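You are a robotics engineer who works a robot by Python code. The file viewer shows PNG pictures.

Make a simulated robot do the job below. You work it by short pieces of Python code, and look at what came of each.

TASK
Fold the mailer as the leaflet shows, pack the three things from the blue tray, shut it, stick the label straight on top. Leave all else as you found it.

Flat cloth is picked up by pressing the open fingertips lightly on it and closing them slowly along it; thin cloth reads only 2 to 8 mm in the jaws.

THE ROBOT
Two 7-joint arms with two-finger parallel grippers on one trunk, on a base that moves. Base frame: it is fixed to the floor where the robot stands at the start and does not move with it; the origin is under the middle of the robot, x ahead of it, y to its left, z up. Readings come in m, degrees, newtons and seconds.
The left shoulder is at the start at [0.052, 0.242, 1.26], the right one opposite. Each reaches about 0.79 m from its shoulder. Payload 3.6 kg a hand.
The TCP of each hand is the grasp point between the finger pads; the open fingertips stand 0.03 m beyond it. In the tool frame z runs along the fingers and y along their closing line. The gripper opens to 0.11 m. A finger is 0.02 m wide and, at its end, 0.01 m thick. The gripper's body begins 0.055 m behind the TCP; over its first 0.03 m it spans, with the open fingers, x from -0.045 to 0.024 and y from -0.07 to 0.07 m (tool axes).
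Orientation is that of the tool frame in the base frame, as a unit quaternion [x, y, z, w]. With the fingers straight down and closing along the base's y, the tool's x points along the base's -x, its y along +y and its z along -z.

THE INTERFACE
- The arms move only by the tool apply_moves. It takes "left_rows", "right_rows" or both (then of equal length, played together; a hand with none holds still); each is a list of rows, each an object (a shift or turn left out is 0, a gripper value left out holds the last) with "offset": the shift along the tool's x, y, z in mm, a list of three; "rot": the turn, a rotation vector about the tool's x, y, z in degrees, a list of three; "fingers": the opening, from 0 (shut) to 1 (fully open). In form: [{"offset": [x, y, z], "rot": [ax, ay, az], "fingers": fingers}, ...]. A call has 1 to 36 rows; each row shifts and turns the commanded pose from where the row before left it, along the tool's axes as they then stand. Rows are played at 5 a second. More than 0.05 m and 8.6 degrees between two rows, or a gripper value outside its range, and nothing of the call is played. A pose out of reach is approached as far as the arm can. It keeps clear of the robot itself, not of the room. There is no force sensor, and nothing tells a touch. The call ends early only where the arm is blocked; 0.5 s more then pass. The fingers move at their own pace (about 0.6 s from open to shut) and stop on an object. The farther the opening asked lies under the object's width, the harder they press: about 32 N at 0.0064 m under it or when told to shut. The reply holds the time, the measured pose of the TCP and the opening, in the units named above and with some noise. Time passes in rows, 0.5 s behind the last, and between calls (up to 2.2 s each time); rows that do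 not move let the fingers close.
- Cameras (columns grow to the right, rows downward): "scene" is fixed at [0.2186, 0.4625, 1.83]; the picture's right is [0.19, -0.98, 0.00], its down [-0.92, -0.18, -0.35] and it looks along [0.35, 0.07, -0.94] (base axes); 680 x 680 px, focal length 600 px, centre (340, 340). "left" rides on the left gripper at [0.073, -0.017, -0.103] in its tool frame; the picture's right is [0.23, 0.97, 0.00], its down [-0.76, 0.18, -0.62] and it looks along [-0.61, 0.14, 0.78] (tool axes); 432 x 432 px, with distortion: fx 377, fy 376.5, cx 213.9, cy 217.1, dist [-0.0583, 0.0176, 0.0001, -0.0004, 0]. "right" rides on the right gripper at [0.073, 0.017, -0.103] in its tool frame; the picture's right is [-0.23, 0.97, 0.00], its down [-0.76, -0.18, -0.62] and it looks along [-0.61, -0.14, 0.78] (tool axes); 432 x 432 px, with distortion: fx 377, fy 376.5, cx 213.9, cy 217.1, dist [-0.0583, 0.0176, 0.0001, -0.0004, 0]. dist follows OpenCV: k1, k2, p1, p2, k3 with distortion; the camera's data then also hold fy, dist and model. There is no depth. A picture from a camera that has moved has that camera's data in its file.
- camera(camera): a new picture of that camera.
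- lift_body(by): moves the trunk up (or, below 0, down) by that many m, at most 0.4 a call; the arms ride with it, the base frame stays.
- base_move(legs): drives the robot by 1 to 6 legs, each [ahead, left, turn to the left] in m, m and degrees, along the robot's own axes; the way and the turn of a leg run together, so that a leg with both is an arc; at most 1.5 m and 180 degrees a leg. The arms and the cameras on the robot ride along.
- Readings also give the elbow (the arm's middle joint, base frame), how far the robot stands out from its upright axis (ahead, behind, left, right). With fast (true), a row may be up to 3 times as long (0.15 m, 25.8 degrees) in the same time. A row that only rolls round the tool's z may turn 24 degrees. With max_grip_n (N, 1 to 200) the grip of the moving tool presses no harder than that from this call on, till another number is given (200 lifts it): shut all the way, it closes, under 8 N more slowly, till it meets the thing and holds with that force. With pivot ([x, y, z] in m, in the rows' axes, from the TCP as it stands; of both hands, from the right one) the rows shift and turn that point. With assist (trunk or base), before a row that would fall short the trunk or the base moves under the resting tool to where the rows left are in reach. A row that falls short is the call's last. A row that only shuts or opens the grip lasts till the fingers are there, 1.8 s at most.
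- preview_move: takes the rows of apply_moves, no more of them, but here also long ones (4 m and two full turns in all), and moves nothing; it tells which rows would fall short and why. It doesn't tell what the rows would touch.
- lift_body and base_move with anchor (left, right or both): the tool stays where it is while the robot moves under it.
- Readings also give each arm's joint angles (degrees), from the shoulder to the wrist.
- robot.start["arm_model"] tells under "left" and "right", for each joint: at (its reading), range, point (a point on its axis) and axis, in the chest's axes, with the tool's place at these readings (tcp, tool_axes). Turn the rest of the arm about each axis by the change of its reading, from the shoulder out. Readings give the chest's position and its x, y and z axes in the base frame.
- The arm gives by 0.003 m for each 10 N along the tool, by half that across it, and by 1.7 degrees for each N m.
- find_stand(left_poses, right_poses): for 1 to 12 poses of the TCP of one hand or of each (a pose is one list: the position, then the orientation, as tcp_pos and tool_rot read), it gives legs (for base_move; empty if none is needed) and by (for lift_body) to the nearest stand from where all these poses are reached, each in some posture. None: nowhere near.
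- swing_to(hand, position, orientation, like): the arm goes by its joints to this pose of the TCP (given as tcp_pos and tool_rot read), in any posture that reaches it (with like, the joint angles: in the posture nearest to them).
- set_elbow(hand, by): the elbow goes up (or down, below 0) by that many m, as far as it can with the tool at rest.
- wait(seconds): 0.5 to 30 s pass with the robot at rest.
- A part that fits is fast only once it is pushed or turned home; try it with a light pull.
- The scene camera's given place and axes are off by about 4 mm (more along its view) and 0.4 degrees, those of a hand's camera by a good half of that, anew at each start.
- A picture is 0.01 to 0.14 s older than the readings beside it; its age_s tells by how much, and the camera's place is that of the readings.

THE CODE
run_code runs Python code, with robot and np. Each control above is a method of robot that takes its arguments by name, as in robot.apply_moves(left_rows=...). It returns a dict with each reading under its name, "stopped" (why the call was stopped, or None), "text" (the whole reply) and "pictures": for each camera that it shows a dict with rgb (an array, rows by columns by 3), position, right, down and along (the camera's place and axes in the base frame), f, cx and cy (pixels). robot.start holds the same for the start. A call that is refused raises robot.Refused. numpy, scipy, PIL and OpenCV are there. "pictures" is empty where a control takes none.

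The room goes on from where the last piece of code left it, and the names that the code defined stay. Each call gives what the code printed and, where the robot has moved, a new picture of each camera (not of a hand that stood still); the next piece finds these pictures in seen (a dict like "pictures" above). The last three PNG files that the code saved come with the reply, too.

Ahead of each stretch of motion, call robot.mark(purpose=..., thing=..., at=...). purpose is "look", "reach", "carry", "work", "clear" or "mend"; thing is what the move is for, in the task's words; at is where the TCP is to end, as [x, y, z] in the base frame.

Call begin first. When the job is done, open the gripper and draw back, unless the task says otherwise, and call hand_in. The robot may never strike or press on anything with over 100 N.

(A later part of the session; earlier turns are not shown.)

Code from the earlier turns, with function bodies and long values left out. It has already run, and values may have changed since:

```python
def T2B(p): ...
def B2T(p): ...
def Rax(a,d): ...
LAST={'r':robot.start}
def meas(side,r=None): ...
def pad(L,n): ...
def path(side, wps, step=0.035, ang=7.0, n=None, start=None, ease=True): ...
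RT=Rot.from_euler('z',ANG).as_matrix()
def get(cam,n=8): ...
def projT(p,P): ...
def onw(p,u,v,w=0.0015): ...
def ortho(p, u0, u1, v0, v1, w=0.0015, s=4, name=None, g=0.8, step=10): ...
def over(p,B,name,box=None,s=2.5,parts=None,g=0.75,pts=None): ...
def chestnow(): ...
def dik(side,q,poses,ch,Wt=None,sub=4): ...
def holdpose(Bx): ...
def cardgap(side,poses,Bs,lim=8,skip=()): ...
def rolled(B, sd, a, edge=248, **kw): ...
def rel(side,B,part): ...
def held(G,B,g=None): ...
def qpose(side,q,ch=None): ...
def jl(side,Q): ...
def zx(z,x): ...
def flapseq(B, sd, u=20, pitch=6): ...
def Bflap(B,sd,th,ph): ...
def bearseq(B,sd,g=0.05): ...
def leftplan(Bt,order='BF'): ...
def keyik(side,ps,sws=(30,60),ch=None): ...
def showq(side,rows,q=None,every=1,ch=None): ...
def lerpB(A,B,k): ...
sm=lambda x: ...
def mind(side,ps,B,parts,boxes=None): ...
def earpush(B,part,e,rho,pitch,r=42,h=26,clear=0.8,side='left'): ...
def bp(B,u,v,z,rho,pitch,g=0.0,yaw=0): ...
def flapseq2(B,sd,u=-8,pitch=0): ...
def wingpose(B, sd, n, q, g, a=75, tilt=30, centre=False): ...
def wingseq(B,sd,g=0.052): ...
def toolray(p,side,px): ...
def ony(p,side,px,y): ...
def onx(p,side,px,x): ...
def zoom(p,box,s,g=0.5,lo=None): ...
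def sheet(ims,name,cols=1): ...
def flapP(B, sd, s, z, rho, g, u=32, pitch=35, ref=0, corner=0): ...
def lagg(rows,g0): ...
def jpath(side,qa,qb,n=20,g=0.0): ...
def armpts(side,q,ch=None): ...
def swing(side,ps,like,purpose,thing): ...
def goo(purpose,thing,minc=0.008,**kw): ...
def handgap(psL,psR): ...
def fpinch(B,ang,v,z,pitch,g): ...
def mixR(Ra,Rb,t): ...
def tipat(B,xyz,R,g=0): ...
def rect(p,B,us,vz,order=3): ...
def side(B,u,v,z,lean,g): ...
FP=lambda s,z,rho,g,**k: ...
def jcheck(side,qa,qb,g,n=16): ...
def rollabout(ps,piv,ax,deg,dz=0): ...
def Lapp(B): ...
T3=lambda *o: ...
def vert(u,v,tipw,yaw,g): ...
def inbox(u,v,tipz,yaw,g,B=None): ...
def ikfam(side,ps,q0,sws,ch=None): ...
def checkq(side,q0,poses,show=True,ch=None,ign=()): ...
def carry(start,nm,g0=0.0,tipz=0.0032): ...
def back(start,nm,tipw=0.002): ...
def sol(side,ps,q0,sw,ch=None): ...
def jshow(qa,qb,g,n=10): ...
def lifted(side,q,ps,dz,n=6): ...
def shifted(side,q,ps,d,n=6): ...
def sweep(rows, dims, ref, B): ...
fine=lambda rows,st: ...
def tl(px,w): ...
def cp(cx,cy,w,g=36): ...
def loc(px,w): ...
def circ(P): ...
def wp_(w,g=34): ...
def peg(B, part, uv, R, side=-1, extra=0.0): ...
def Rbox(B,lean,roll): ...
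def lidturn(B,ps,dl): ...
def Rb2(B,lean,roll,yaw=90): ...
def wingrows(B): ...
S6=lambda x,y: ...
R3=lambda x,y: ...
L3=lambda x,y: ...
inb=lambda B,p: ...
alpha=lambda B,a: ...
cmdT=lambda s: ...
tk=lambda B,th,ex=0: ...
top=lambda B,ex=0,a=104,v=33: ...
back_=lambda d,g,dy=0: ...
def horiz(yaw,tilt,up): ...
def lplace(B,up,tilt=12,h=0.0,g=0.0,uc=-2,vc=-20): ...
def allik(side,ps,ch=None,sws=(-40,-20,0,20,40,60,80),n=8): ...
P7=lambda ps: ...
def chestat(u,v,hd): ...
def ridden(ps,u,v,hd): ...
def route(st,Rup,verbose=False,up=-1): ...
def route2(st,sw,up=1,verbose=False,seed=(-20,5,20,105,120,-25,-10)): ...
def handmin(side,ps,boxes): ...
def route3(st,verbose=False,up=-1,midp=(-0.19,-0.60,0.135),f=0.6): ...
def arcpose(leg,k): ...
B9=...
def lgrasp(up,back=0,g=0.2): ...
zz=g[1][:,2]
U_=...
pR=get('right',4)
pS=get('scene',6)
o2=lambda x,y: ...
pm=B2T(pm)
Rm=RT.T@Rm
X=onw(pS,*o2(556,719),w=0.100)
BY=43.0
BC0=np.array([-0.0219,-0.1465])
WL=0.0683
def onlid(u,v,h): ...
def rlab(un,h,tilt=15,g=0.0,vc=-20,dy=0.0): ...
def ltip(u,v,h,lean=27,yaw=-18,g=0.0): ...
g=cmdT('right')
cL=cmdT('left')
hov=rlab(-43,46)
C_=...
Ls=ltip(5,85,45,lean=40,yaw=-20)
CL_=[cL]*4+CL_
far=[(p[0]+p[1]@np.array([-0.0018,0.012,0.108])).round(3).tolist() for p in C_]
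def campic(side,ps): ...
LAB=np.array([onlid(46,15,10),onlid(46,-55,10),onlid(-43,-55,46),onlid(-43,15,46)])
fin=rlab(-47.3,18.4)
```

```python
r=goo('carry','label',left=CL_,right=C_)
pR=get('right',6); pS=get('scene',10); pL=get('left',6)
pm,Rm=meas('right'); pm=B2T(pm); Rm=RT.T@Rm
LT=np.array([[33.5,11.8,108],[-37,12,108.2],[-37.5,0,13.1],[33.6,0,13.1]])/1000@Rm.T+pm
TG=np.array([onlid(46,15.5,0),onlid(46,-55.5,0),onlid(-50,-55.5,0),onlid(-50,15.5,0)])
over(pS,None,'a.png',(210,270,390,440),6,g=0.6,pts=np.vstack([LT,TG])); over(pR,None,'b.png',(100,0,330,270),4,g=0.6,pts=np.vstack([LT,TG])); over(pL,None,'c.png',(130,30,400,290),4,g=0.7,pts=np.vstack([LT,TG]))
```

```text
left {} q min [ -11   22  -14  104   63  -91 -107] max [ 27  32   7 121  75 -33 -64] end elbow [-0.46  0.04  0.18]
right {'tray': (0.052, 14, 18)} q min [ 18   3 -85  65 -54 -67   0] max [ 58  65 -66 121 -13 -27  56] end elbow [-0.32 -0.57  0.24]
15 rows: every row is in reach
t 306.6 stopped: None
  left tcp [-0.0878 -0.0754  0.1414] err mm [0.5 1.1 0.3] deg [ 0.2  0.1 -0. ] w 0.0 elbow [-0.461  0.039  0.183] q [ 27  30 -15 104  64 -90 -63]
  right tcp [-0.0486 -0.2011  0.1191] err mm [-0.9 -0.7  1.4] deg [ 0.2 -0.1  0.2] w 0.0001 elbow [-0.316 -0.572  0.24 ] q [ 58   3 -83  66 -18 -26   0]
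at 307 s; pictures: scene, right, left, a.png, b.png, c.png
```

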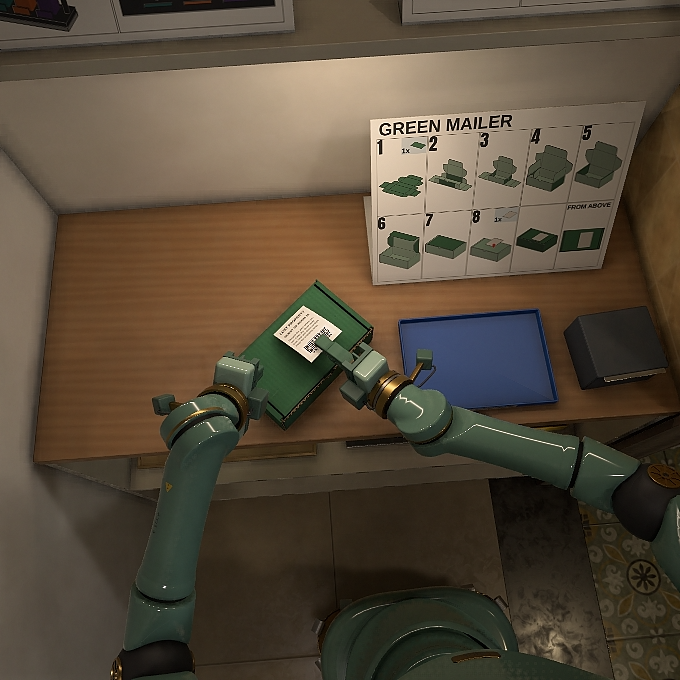

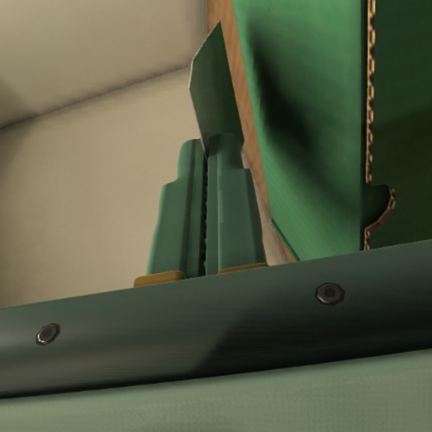

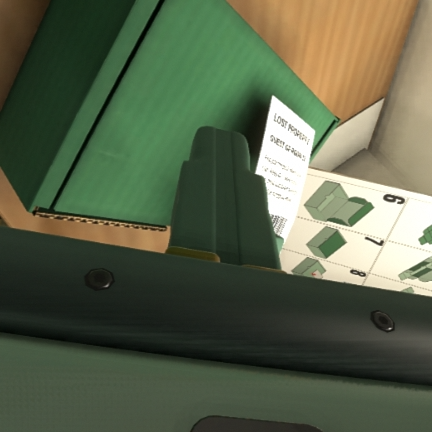

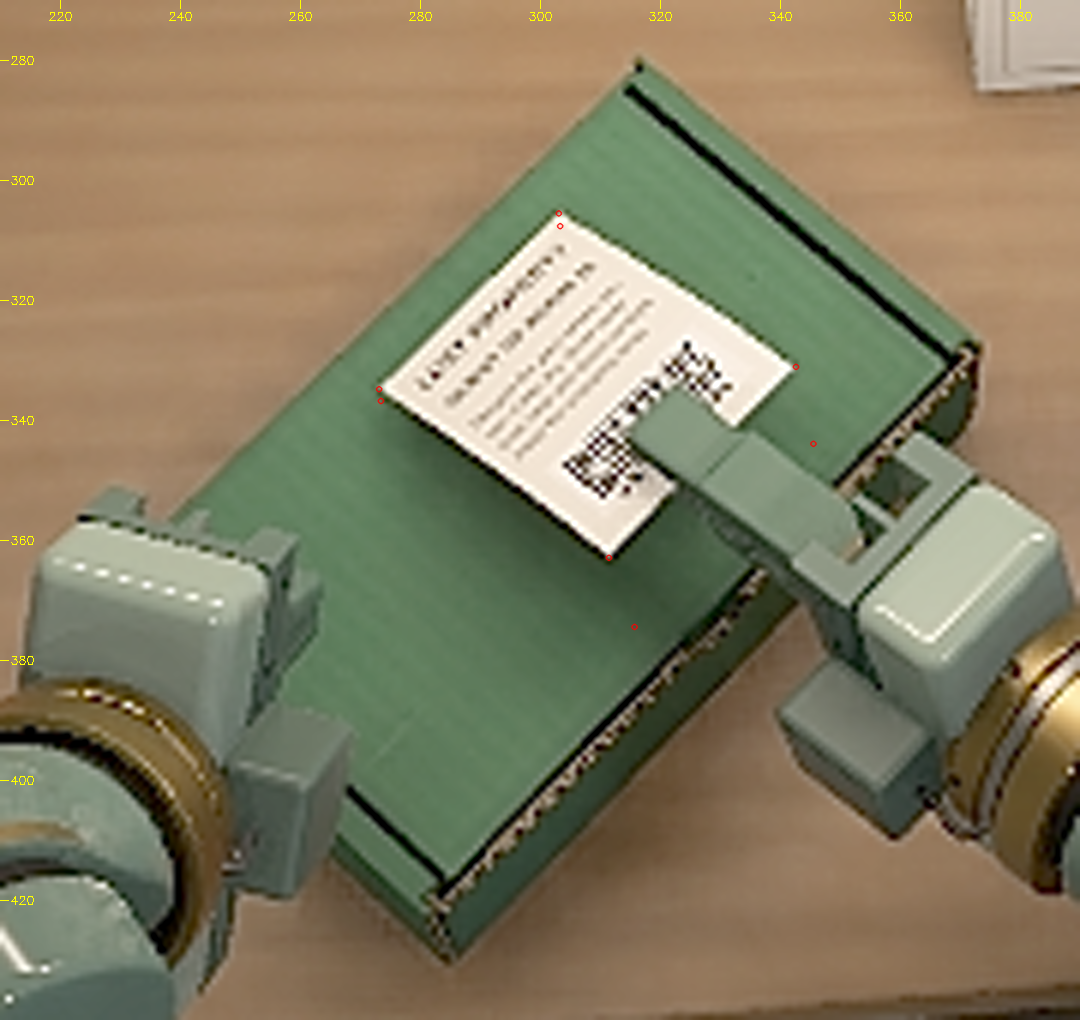

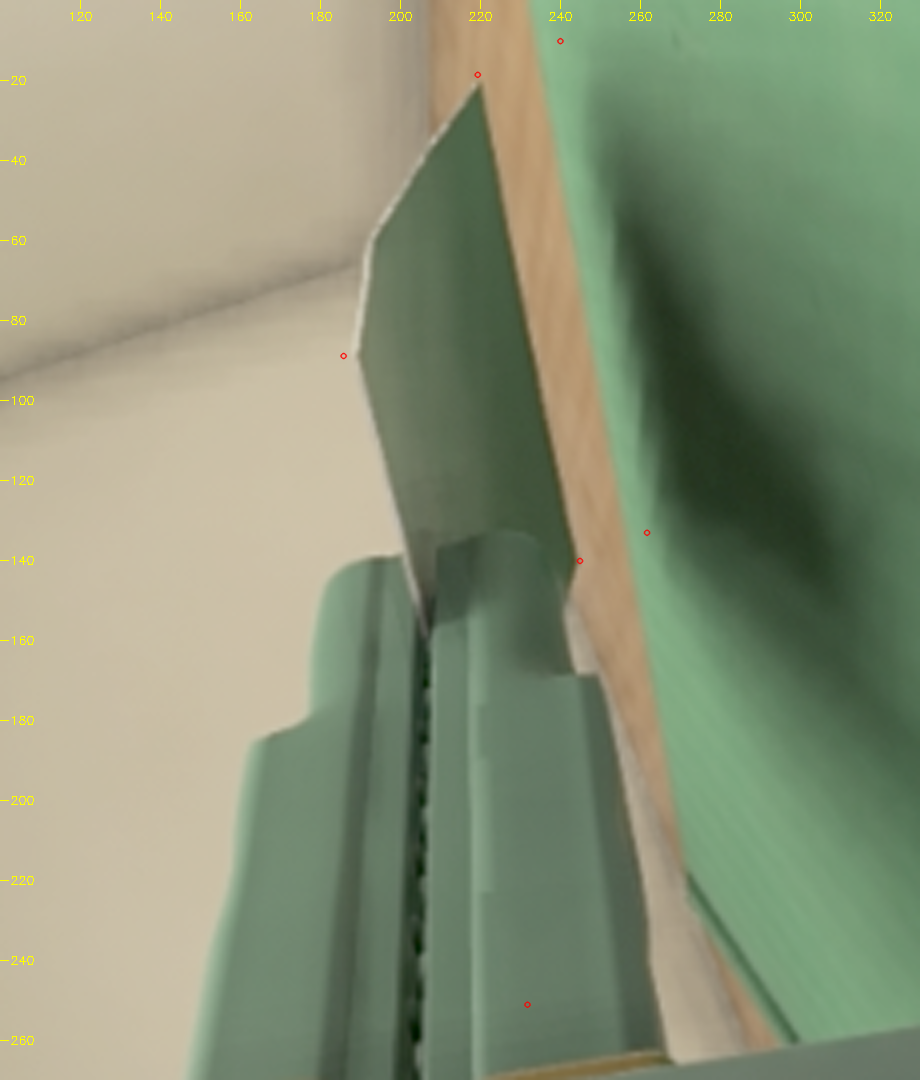

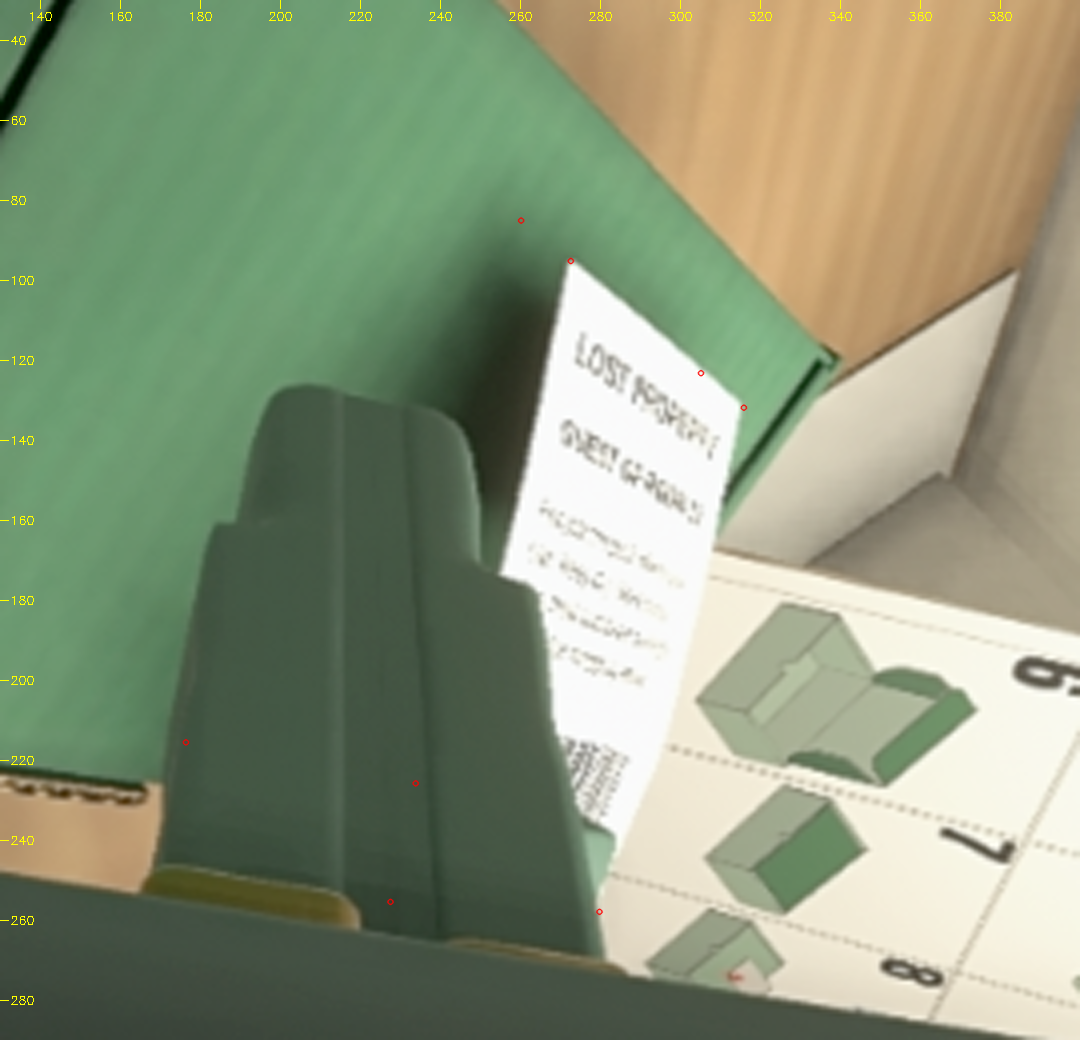

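```python
tolid=lambda P:np.c_[(np.atleast_2d(P)[:,:2]-BC0)@Rax('z',BY)[:2,:2]*1000,(np.atleast_2d(P)[:,2]-WL)*1000]
print(tolid(LT).round(1))
Pr=[rlab(u,h) for u,h in ((-42,42),(-41.8,37),(-42.3,32),(-43.8,26),(-45.2,21),(-46,17.8))]
cL=cmdT('left'); Pl=path('left',[ltip(20,25,38,lean=32),ltip(29,-18,16)],start=cL,n=7)
print([handgap(a,b)[0] for a,b in zip(Pl,pad(Pr,7))])
r=goo('carry','label',left=Pl,right=Pr)
pR=get('right',6); pS=get('scene',6); pL=get('left',6)
TG=np.array([onlid(47,15.5,0),onlid(47,-55.5,0),onlid(-49,-55.5,0),onlid(-49,15.5,0)])
over(pS,None,'a.png',(210,270,390,440),6,g=0.6,pts=TG); over(pR,None,'b.png',(100,0,330,270),4,g=0.5,pts=TG); over(pL,None,'c.png',(100,0,400,290),3.6,g=0.7,pts=TG)
```

```text
[[ 44.8 -54.8  11.8]
 [ 44.7  15.7  11.6]
 [-44.2  15.8  47.5]
 [-44.  -55.3  47.4]]
[78, 65, 54, 47, 44, 43, 41]
left {} q min [ 29  14 -26  69  58 -98 -63] max [ 50  29 -16 102  63 -91 -59] end elbow [-0.35 -0.04  0.23]
right {'tray': (0.031, 5, 18), 'table': (0.045, 5, 14)} q min [ 53   1 -83  60 -27 -26   1] max [ 57   2 -80  64 -19 -22   3] end elbow [-0.33 -0.56  0.22]
7 rows: every row is in reach
t 308.3 stopped: None
  left tcp [ 0.0058 -0.1387  0.1129] err mm [ 0.2 -0.7 -1.3] deg [ 0.1  0.3 -0.2] w 0.0 elbow [-0.35  -0.042  0.231] q [ 50  14 -26  69  58 -95 -63]
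  right tcp [-0.05   -0.2024  0.0903] err mm [-0.1  0.1  0.8] deg [ 0.1 -0.1  0. ] w 0.0001 elbow [-0.329 -0.564  0.225] q [ 54   1 -81  60 -29 -22   5]
at 308 s; pictures: scene, right, left, a.png, b.png, c.png
```

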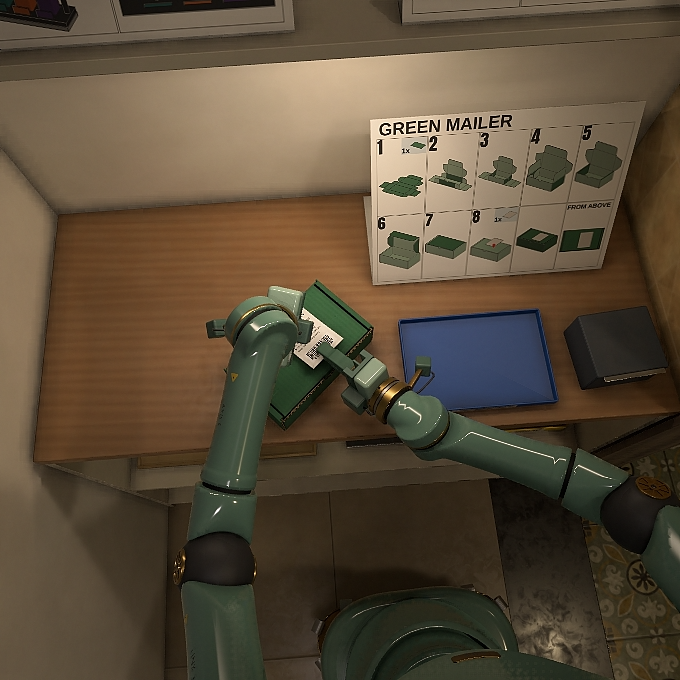

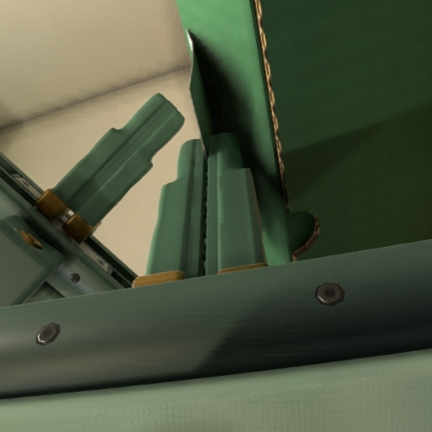

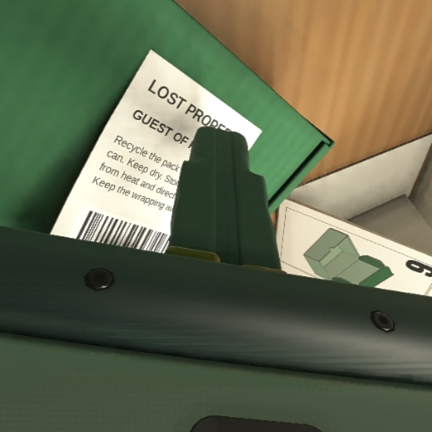

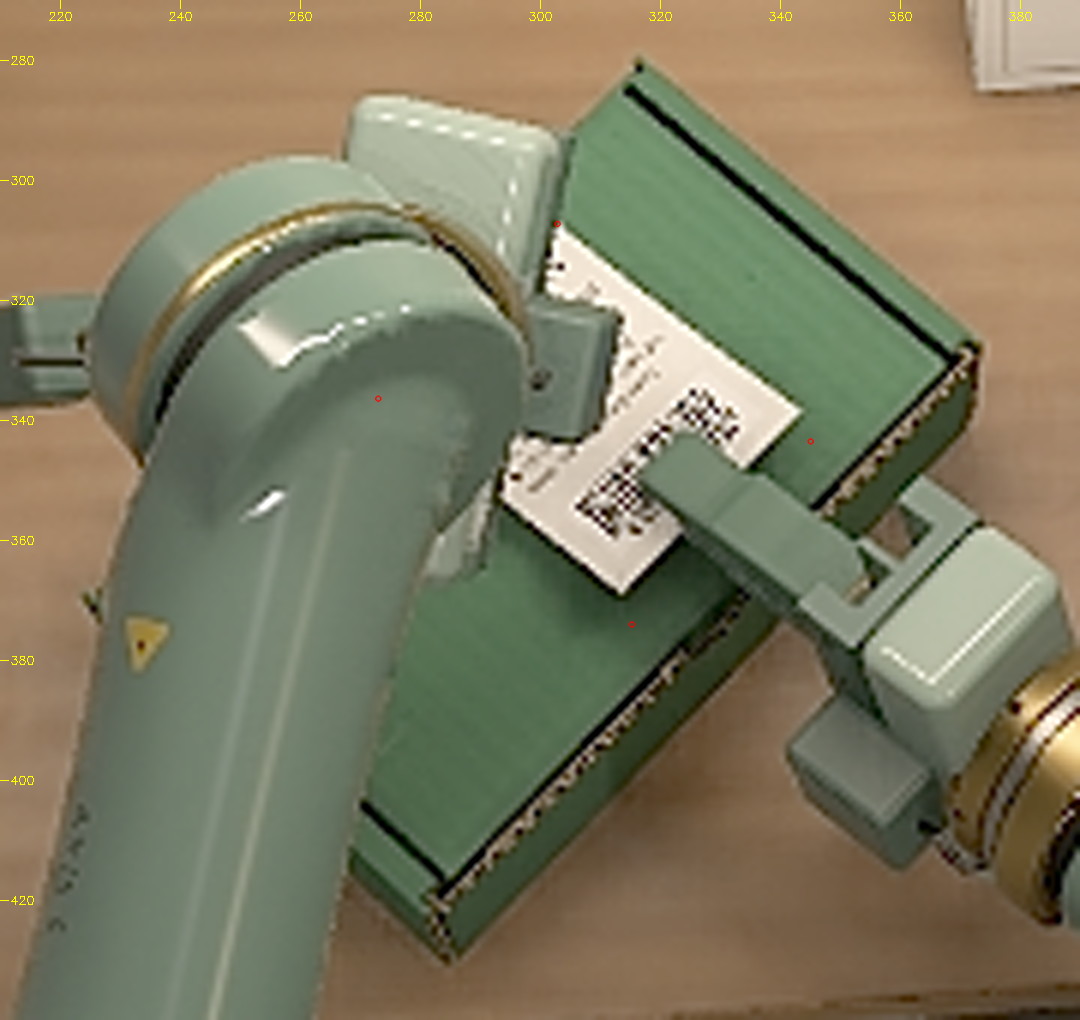

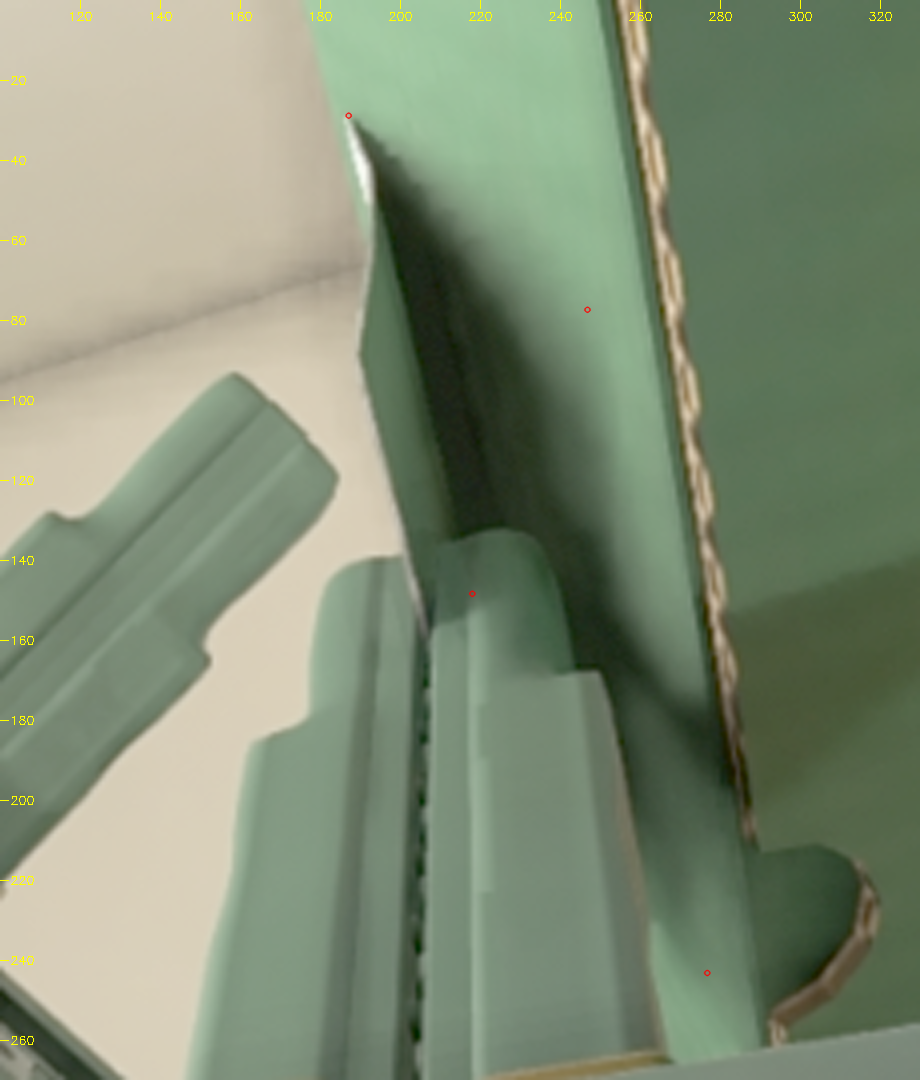

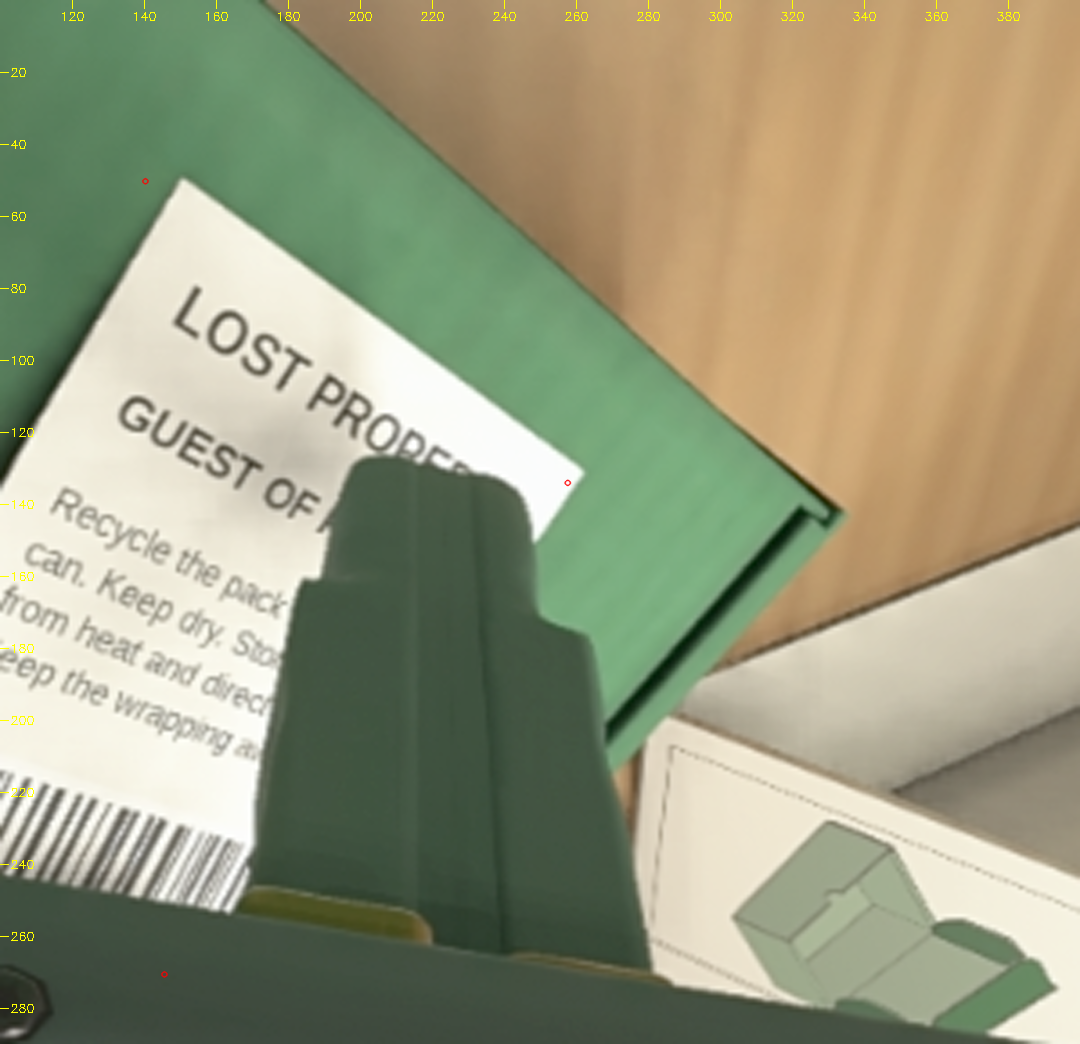

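```python
Pl=[ltip(30,-20,h) for h in (10,5,2,0.3,0.0)]
r=goo('work','label',left=Pl)
pR=get('right',6); pL=get('left',4)
over(pR,None,'a.png',(130,10,280,180),6,g=0.5,pts=TG); over(pL,None,'b.png',(60,0,400,290),3.2,g=0.7,pts=TG)
```

```text
left {} q min [ 50  13 -27  66  56 -93 -65] max [ 50  13 -27  67  57 -91 -64] end elbow [-0.35 -0.04  0.23]
5 rows: every row is in reach
t 309.6 stopped: None
  left tcp [ 0.0063 -0.1389  0.0986] err mm [-1.4 -0.2  0.4] deg [ 0.  -0.1 -0.1] w 0.0 elbow [-0.355 -0.044  0.225] q [ 50  13 -27  66  56 -91 -65]
  right tcp [-0.05   -0.2024  0.0903] err mm [-0.1  0.1  0.8] deg [ 0.1 -0.1  0. ] w 0.0001 elbow [-0.329 -0.564  0.225] q [ 54   1 -81  60 -29 -22   5]
at 310 s; pictures: scene, left, a.png, b.png
```

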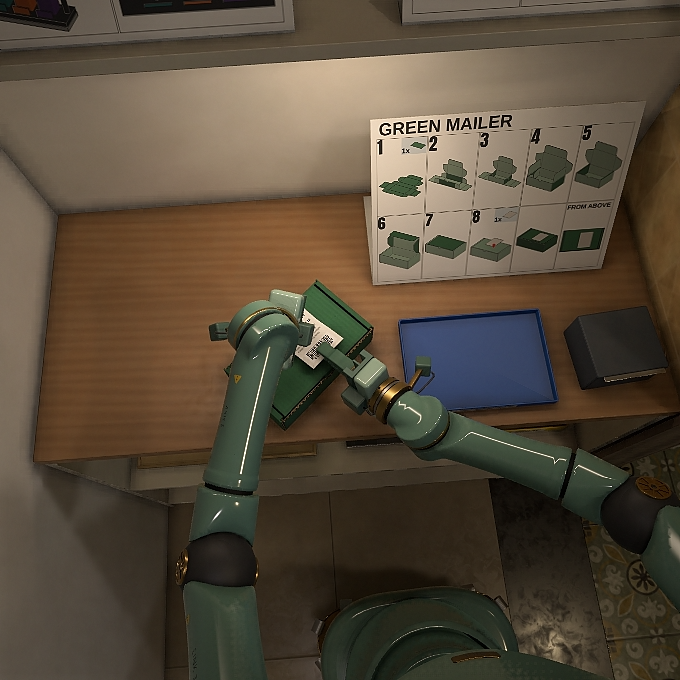

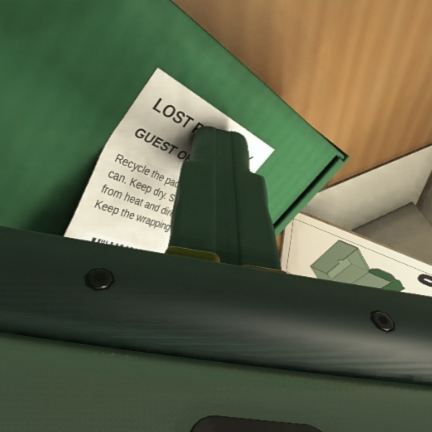

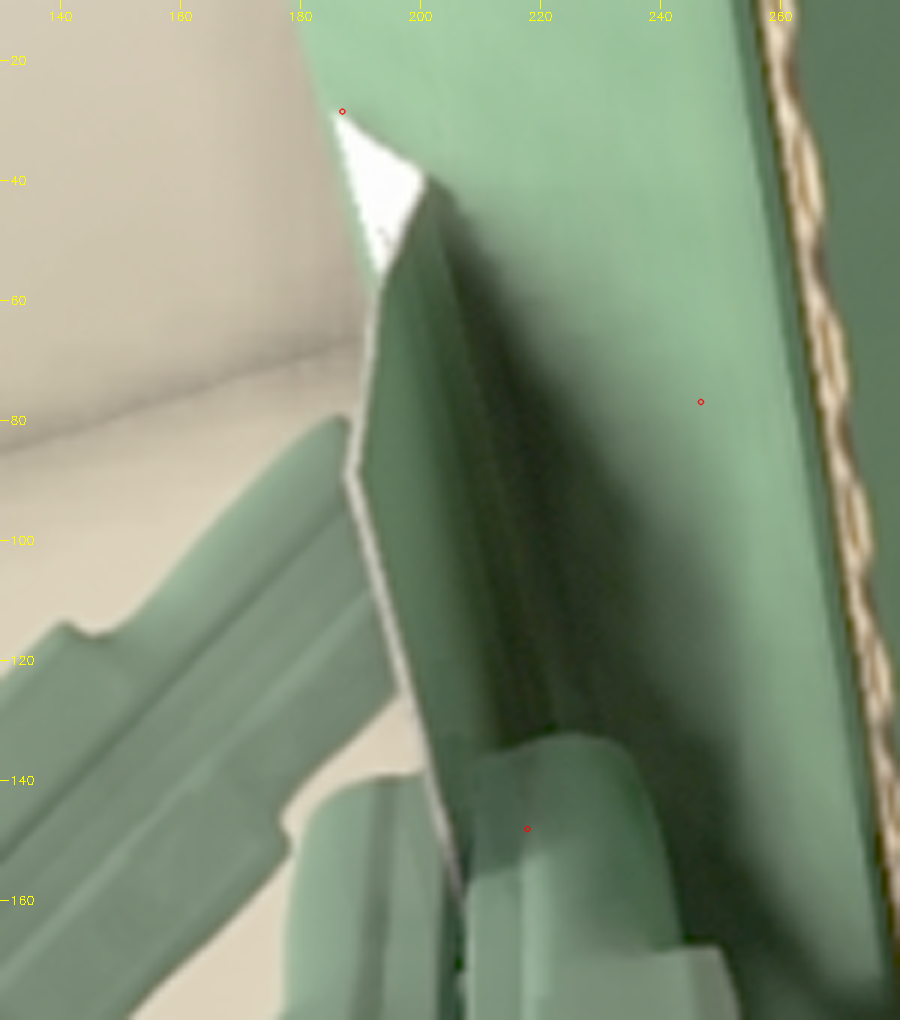

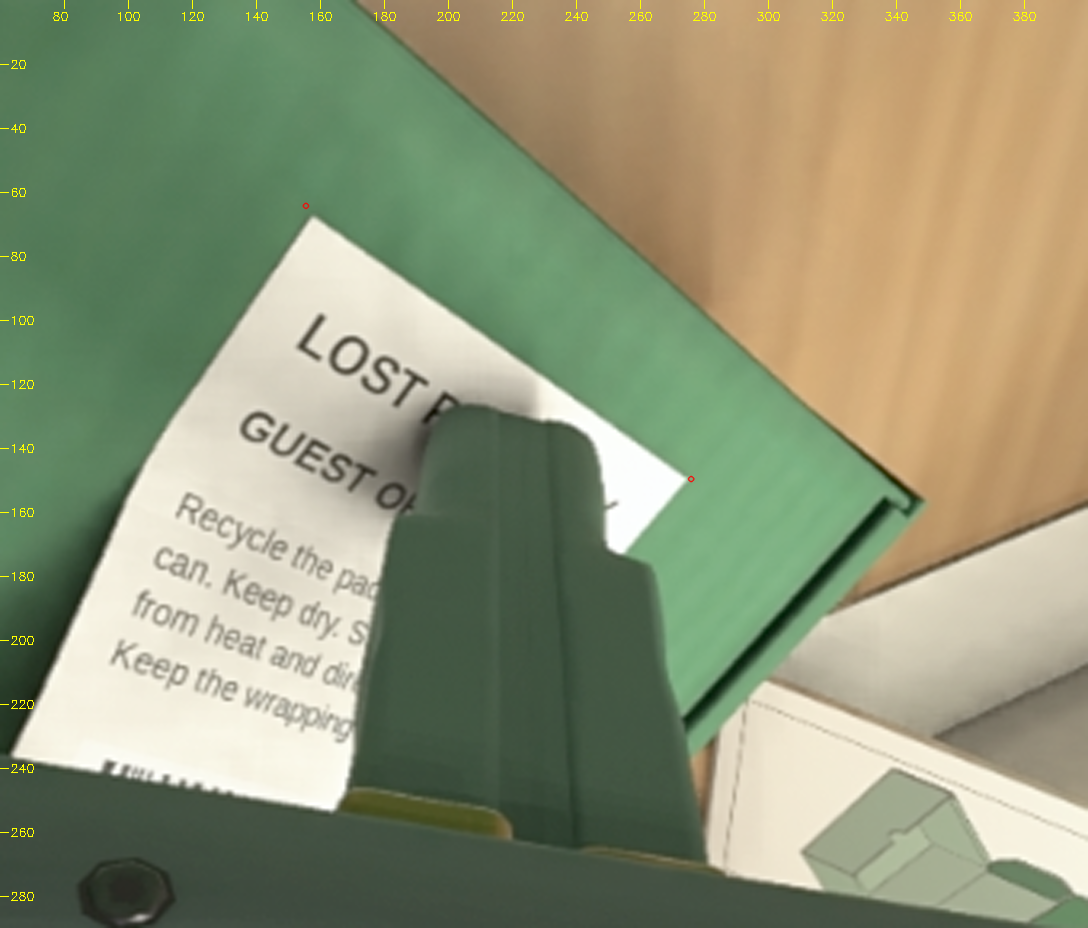

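```python
g=cmdT('right'); zz=g[1][:,2]
W_=[(g[0]+np.array([0,0,h])/1000-b/1000*zz,g[1],f) for h,b,f in ((1.2,0,0.07),(2.2,0,0.07),(2.2,3,0.07),(1.5,10,0.07),(0.5,20,0.07),(1,35,0.10),(5,55,0.2),(11,75,0.3),(15,85,0.35))]
Pl=[ltip(30,-20,-1.3)]*len(W_)
r=goo('clear','label',left=Pl,right=W_)
pR=get('right',6); pL=get('left',4); pS=get('scene',6)
over(pS,None,'a.png',(210,270,390,440),6,g=0.6,pts=TG); over(pR,None,'b.png',(150,0,350,200),5,g=0.5,pts=TG); over(pL,None,'c.png',(30,0,400,290),3,g=0.7,pts=TG)
```

```text
left {} q min [ 50  13 -27  66  56 -90 -65] max [ 50  13 -27  66  56 -90 -65] end elbow [-0.35 -0.04  0.23]
right {'tray': (0.024, 4, 18), 'table': (0.046, 0, 14)} q min [ 54   1 -85  60 -27 -39   0] max [ 55  18 -82  92 -12 -23   5] end elbow [-0.33 -0.65  0.23]
9 rows: every row is in reach
t 311.8 stopped: None
  left tcp [ 0.0063 -0.139   0.0981] err mm [-1.4 -0.3  1.2] deg [-0.   0.  -0.1] w 0.0 elbow [-0.355 -0.044  0.225] q [ 50  13 -27  66  56 -90 -65]
  right tcp [-0.1116 -0.2588  0.1253] err mm [-1.6 -0.4 -1.2] deg [-0.1  0.1 -0.1] w 0.039 elbow [-0.332 -0.655  0.227] q [ 54  18 -85  92 -12 -40  -1]
at 312 s; pictures: scene, right, a.png, b.png, c.png
```

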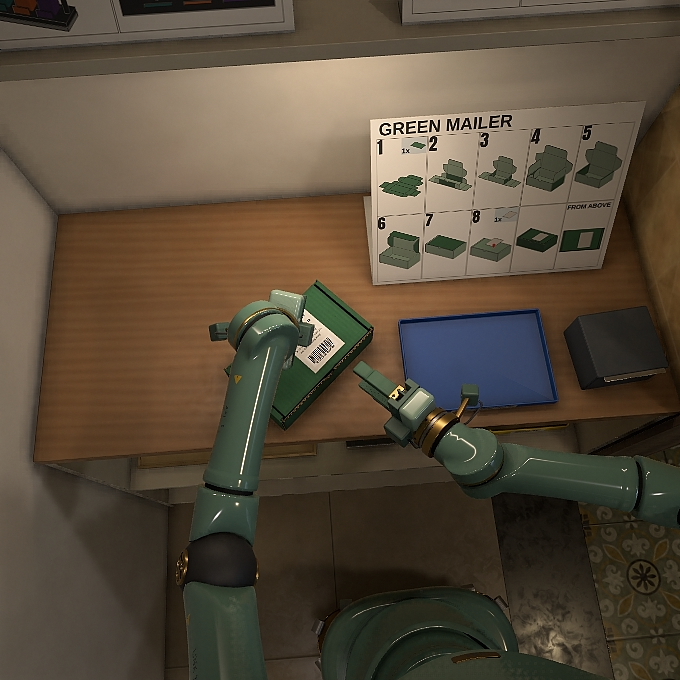

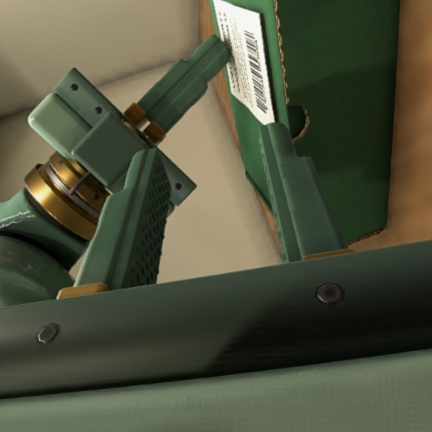

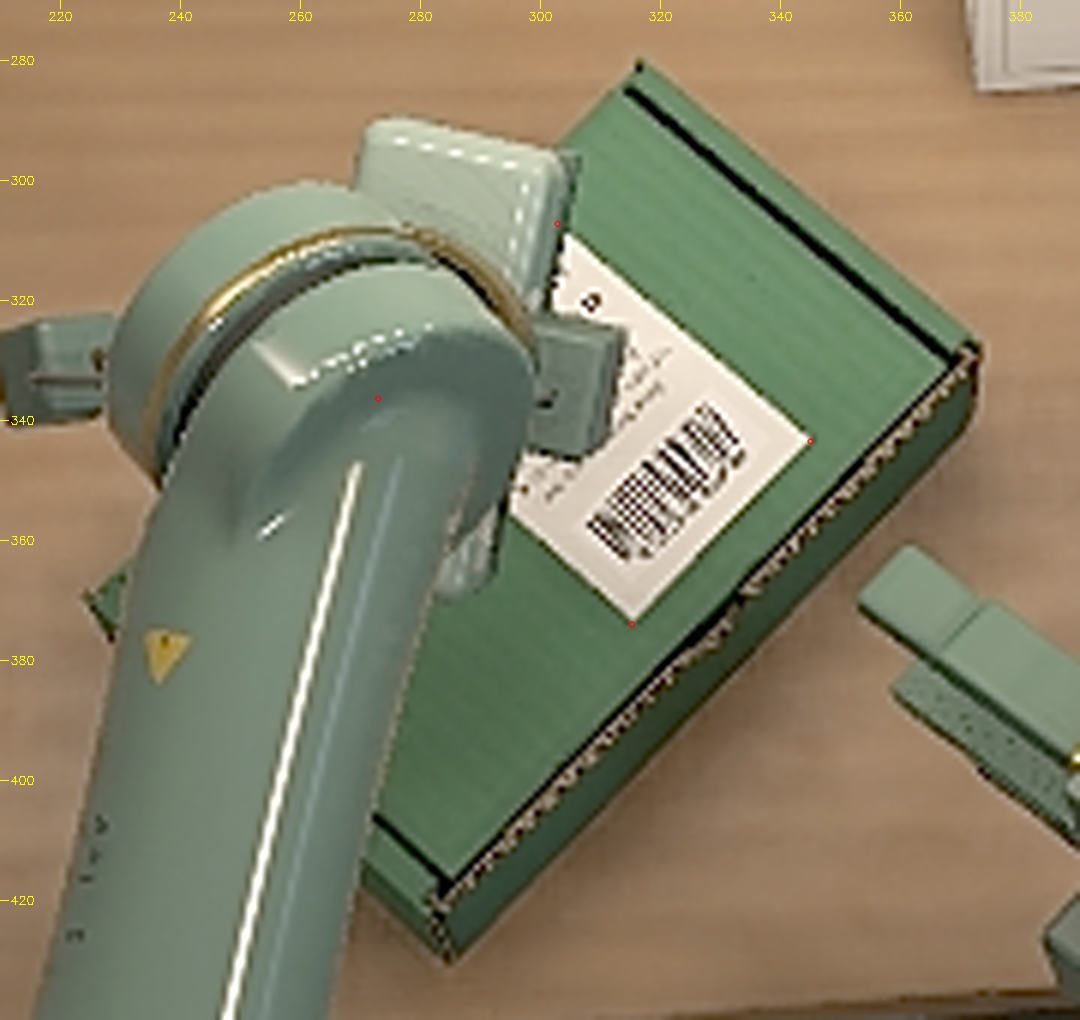

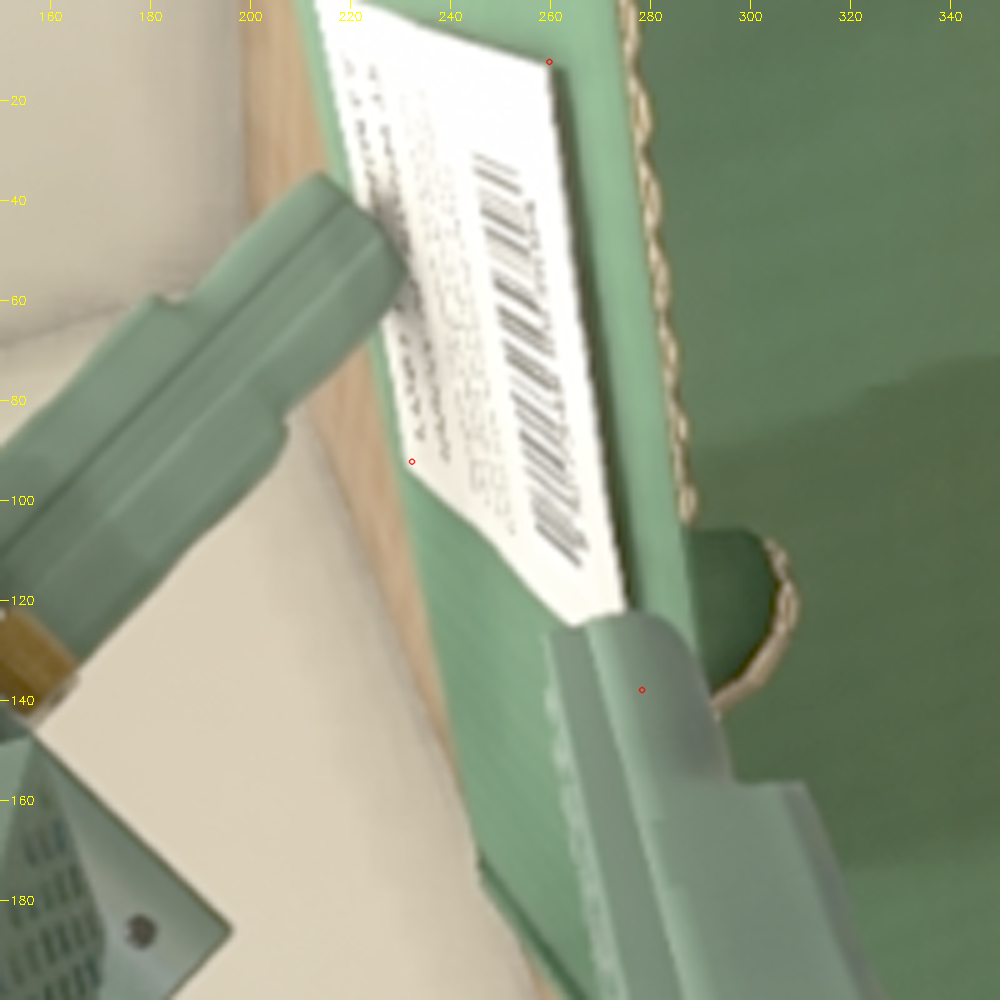

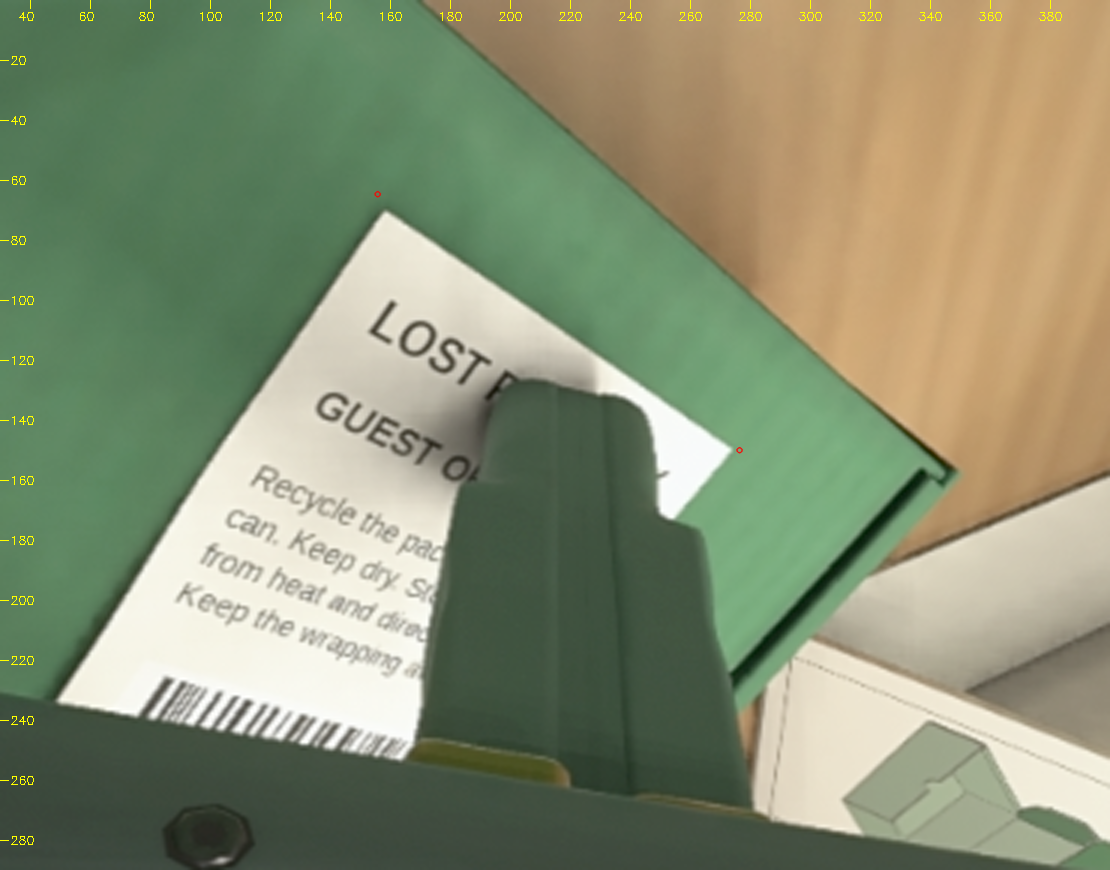

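```python
Pl=[ltip(*x) for x in ((29,-20,4),(20,-20,9),(6,-20,8),(-0.5,-20,3),(-1,-20,-0.8),(-1,-20,-2.2),(-1,-20,-2.2))]
r=goo('work','label',left=Pl)
pR=get('right',6); pL=get('left',4)
over(pR,None,'a.png',(150,0,350,200),5,g=0.5,pts=TG); over(pL,None,'b.png',(30,0,400,290),3,g=0.7,pts=TG)
```

```text
left {} q min [ 46  13 -28  67  55 -95 -64] max [ 50  13 -27  74  57 -91 -59] end elbow [-0.37 -0.05  0.21]
7 rows: every row is in reach
t 313.2 stopped: None
  left tcp [-0.0146 -0.1599  0.0975] err mm [0.3 0.  1.5] deg [-0.   0.  -0.1] w 0.0 elbow [-0.367 -0.047  0.216] q [ 46  13 -28  74  56 -94 -59]
  right tcp [-0.1105 -0.2592  0.1273] err mm [-0.5 -0.8  0.8] deg [ 0.   0.1 -0.1] w 0.039 elbow [-0.332 -0.655  0.227] q [ 54  18 -85  92 -12 -39  -1]
at 313 s; pictures: scene, left, a.png, b.png
```

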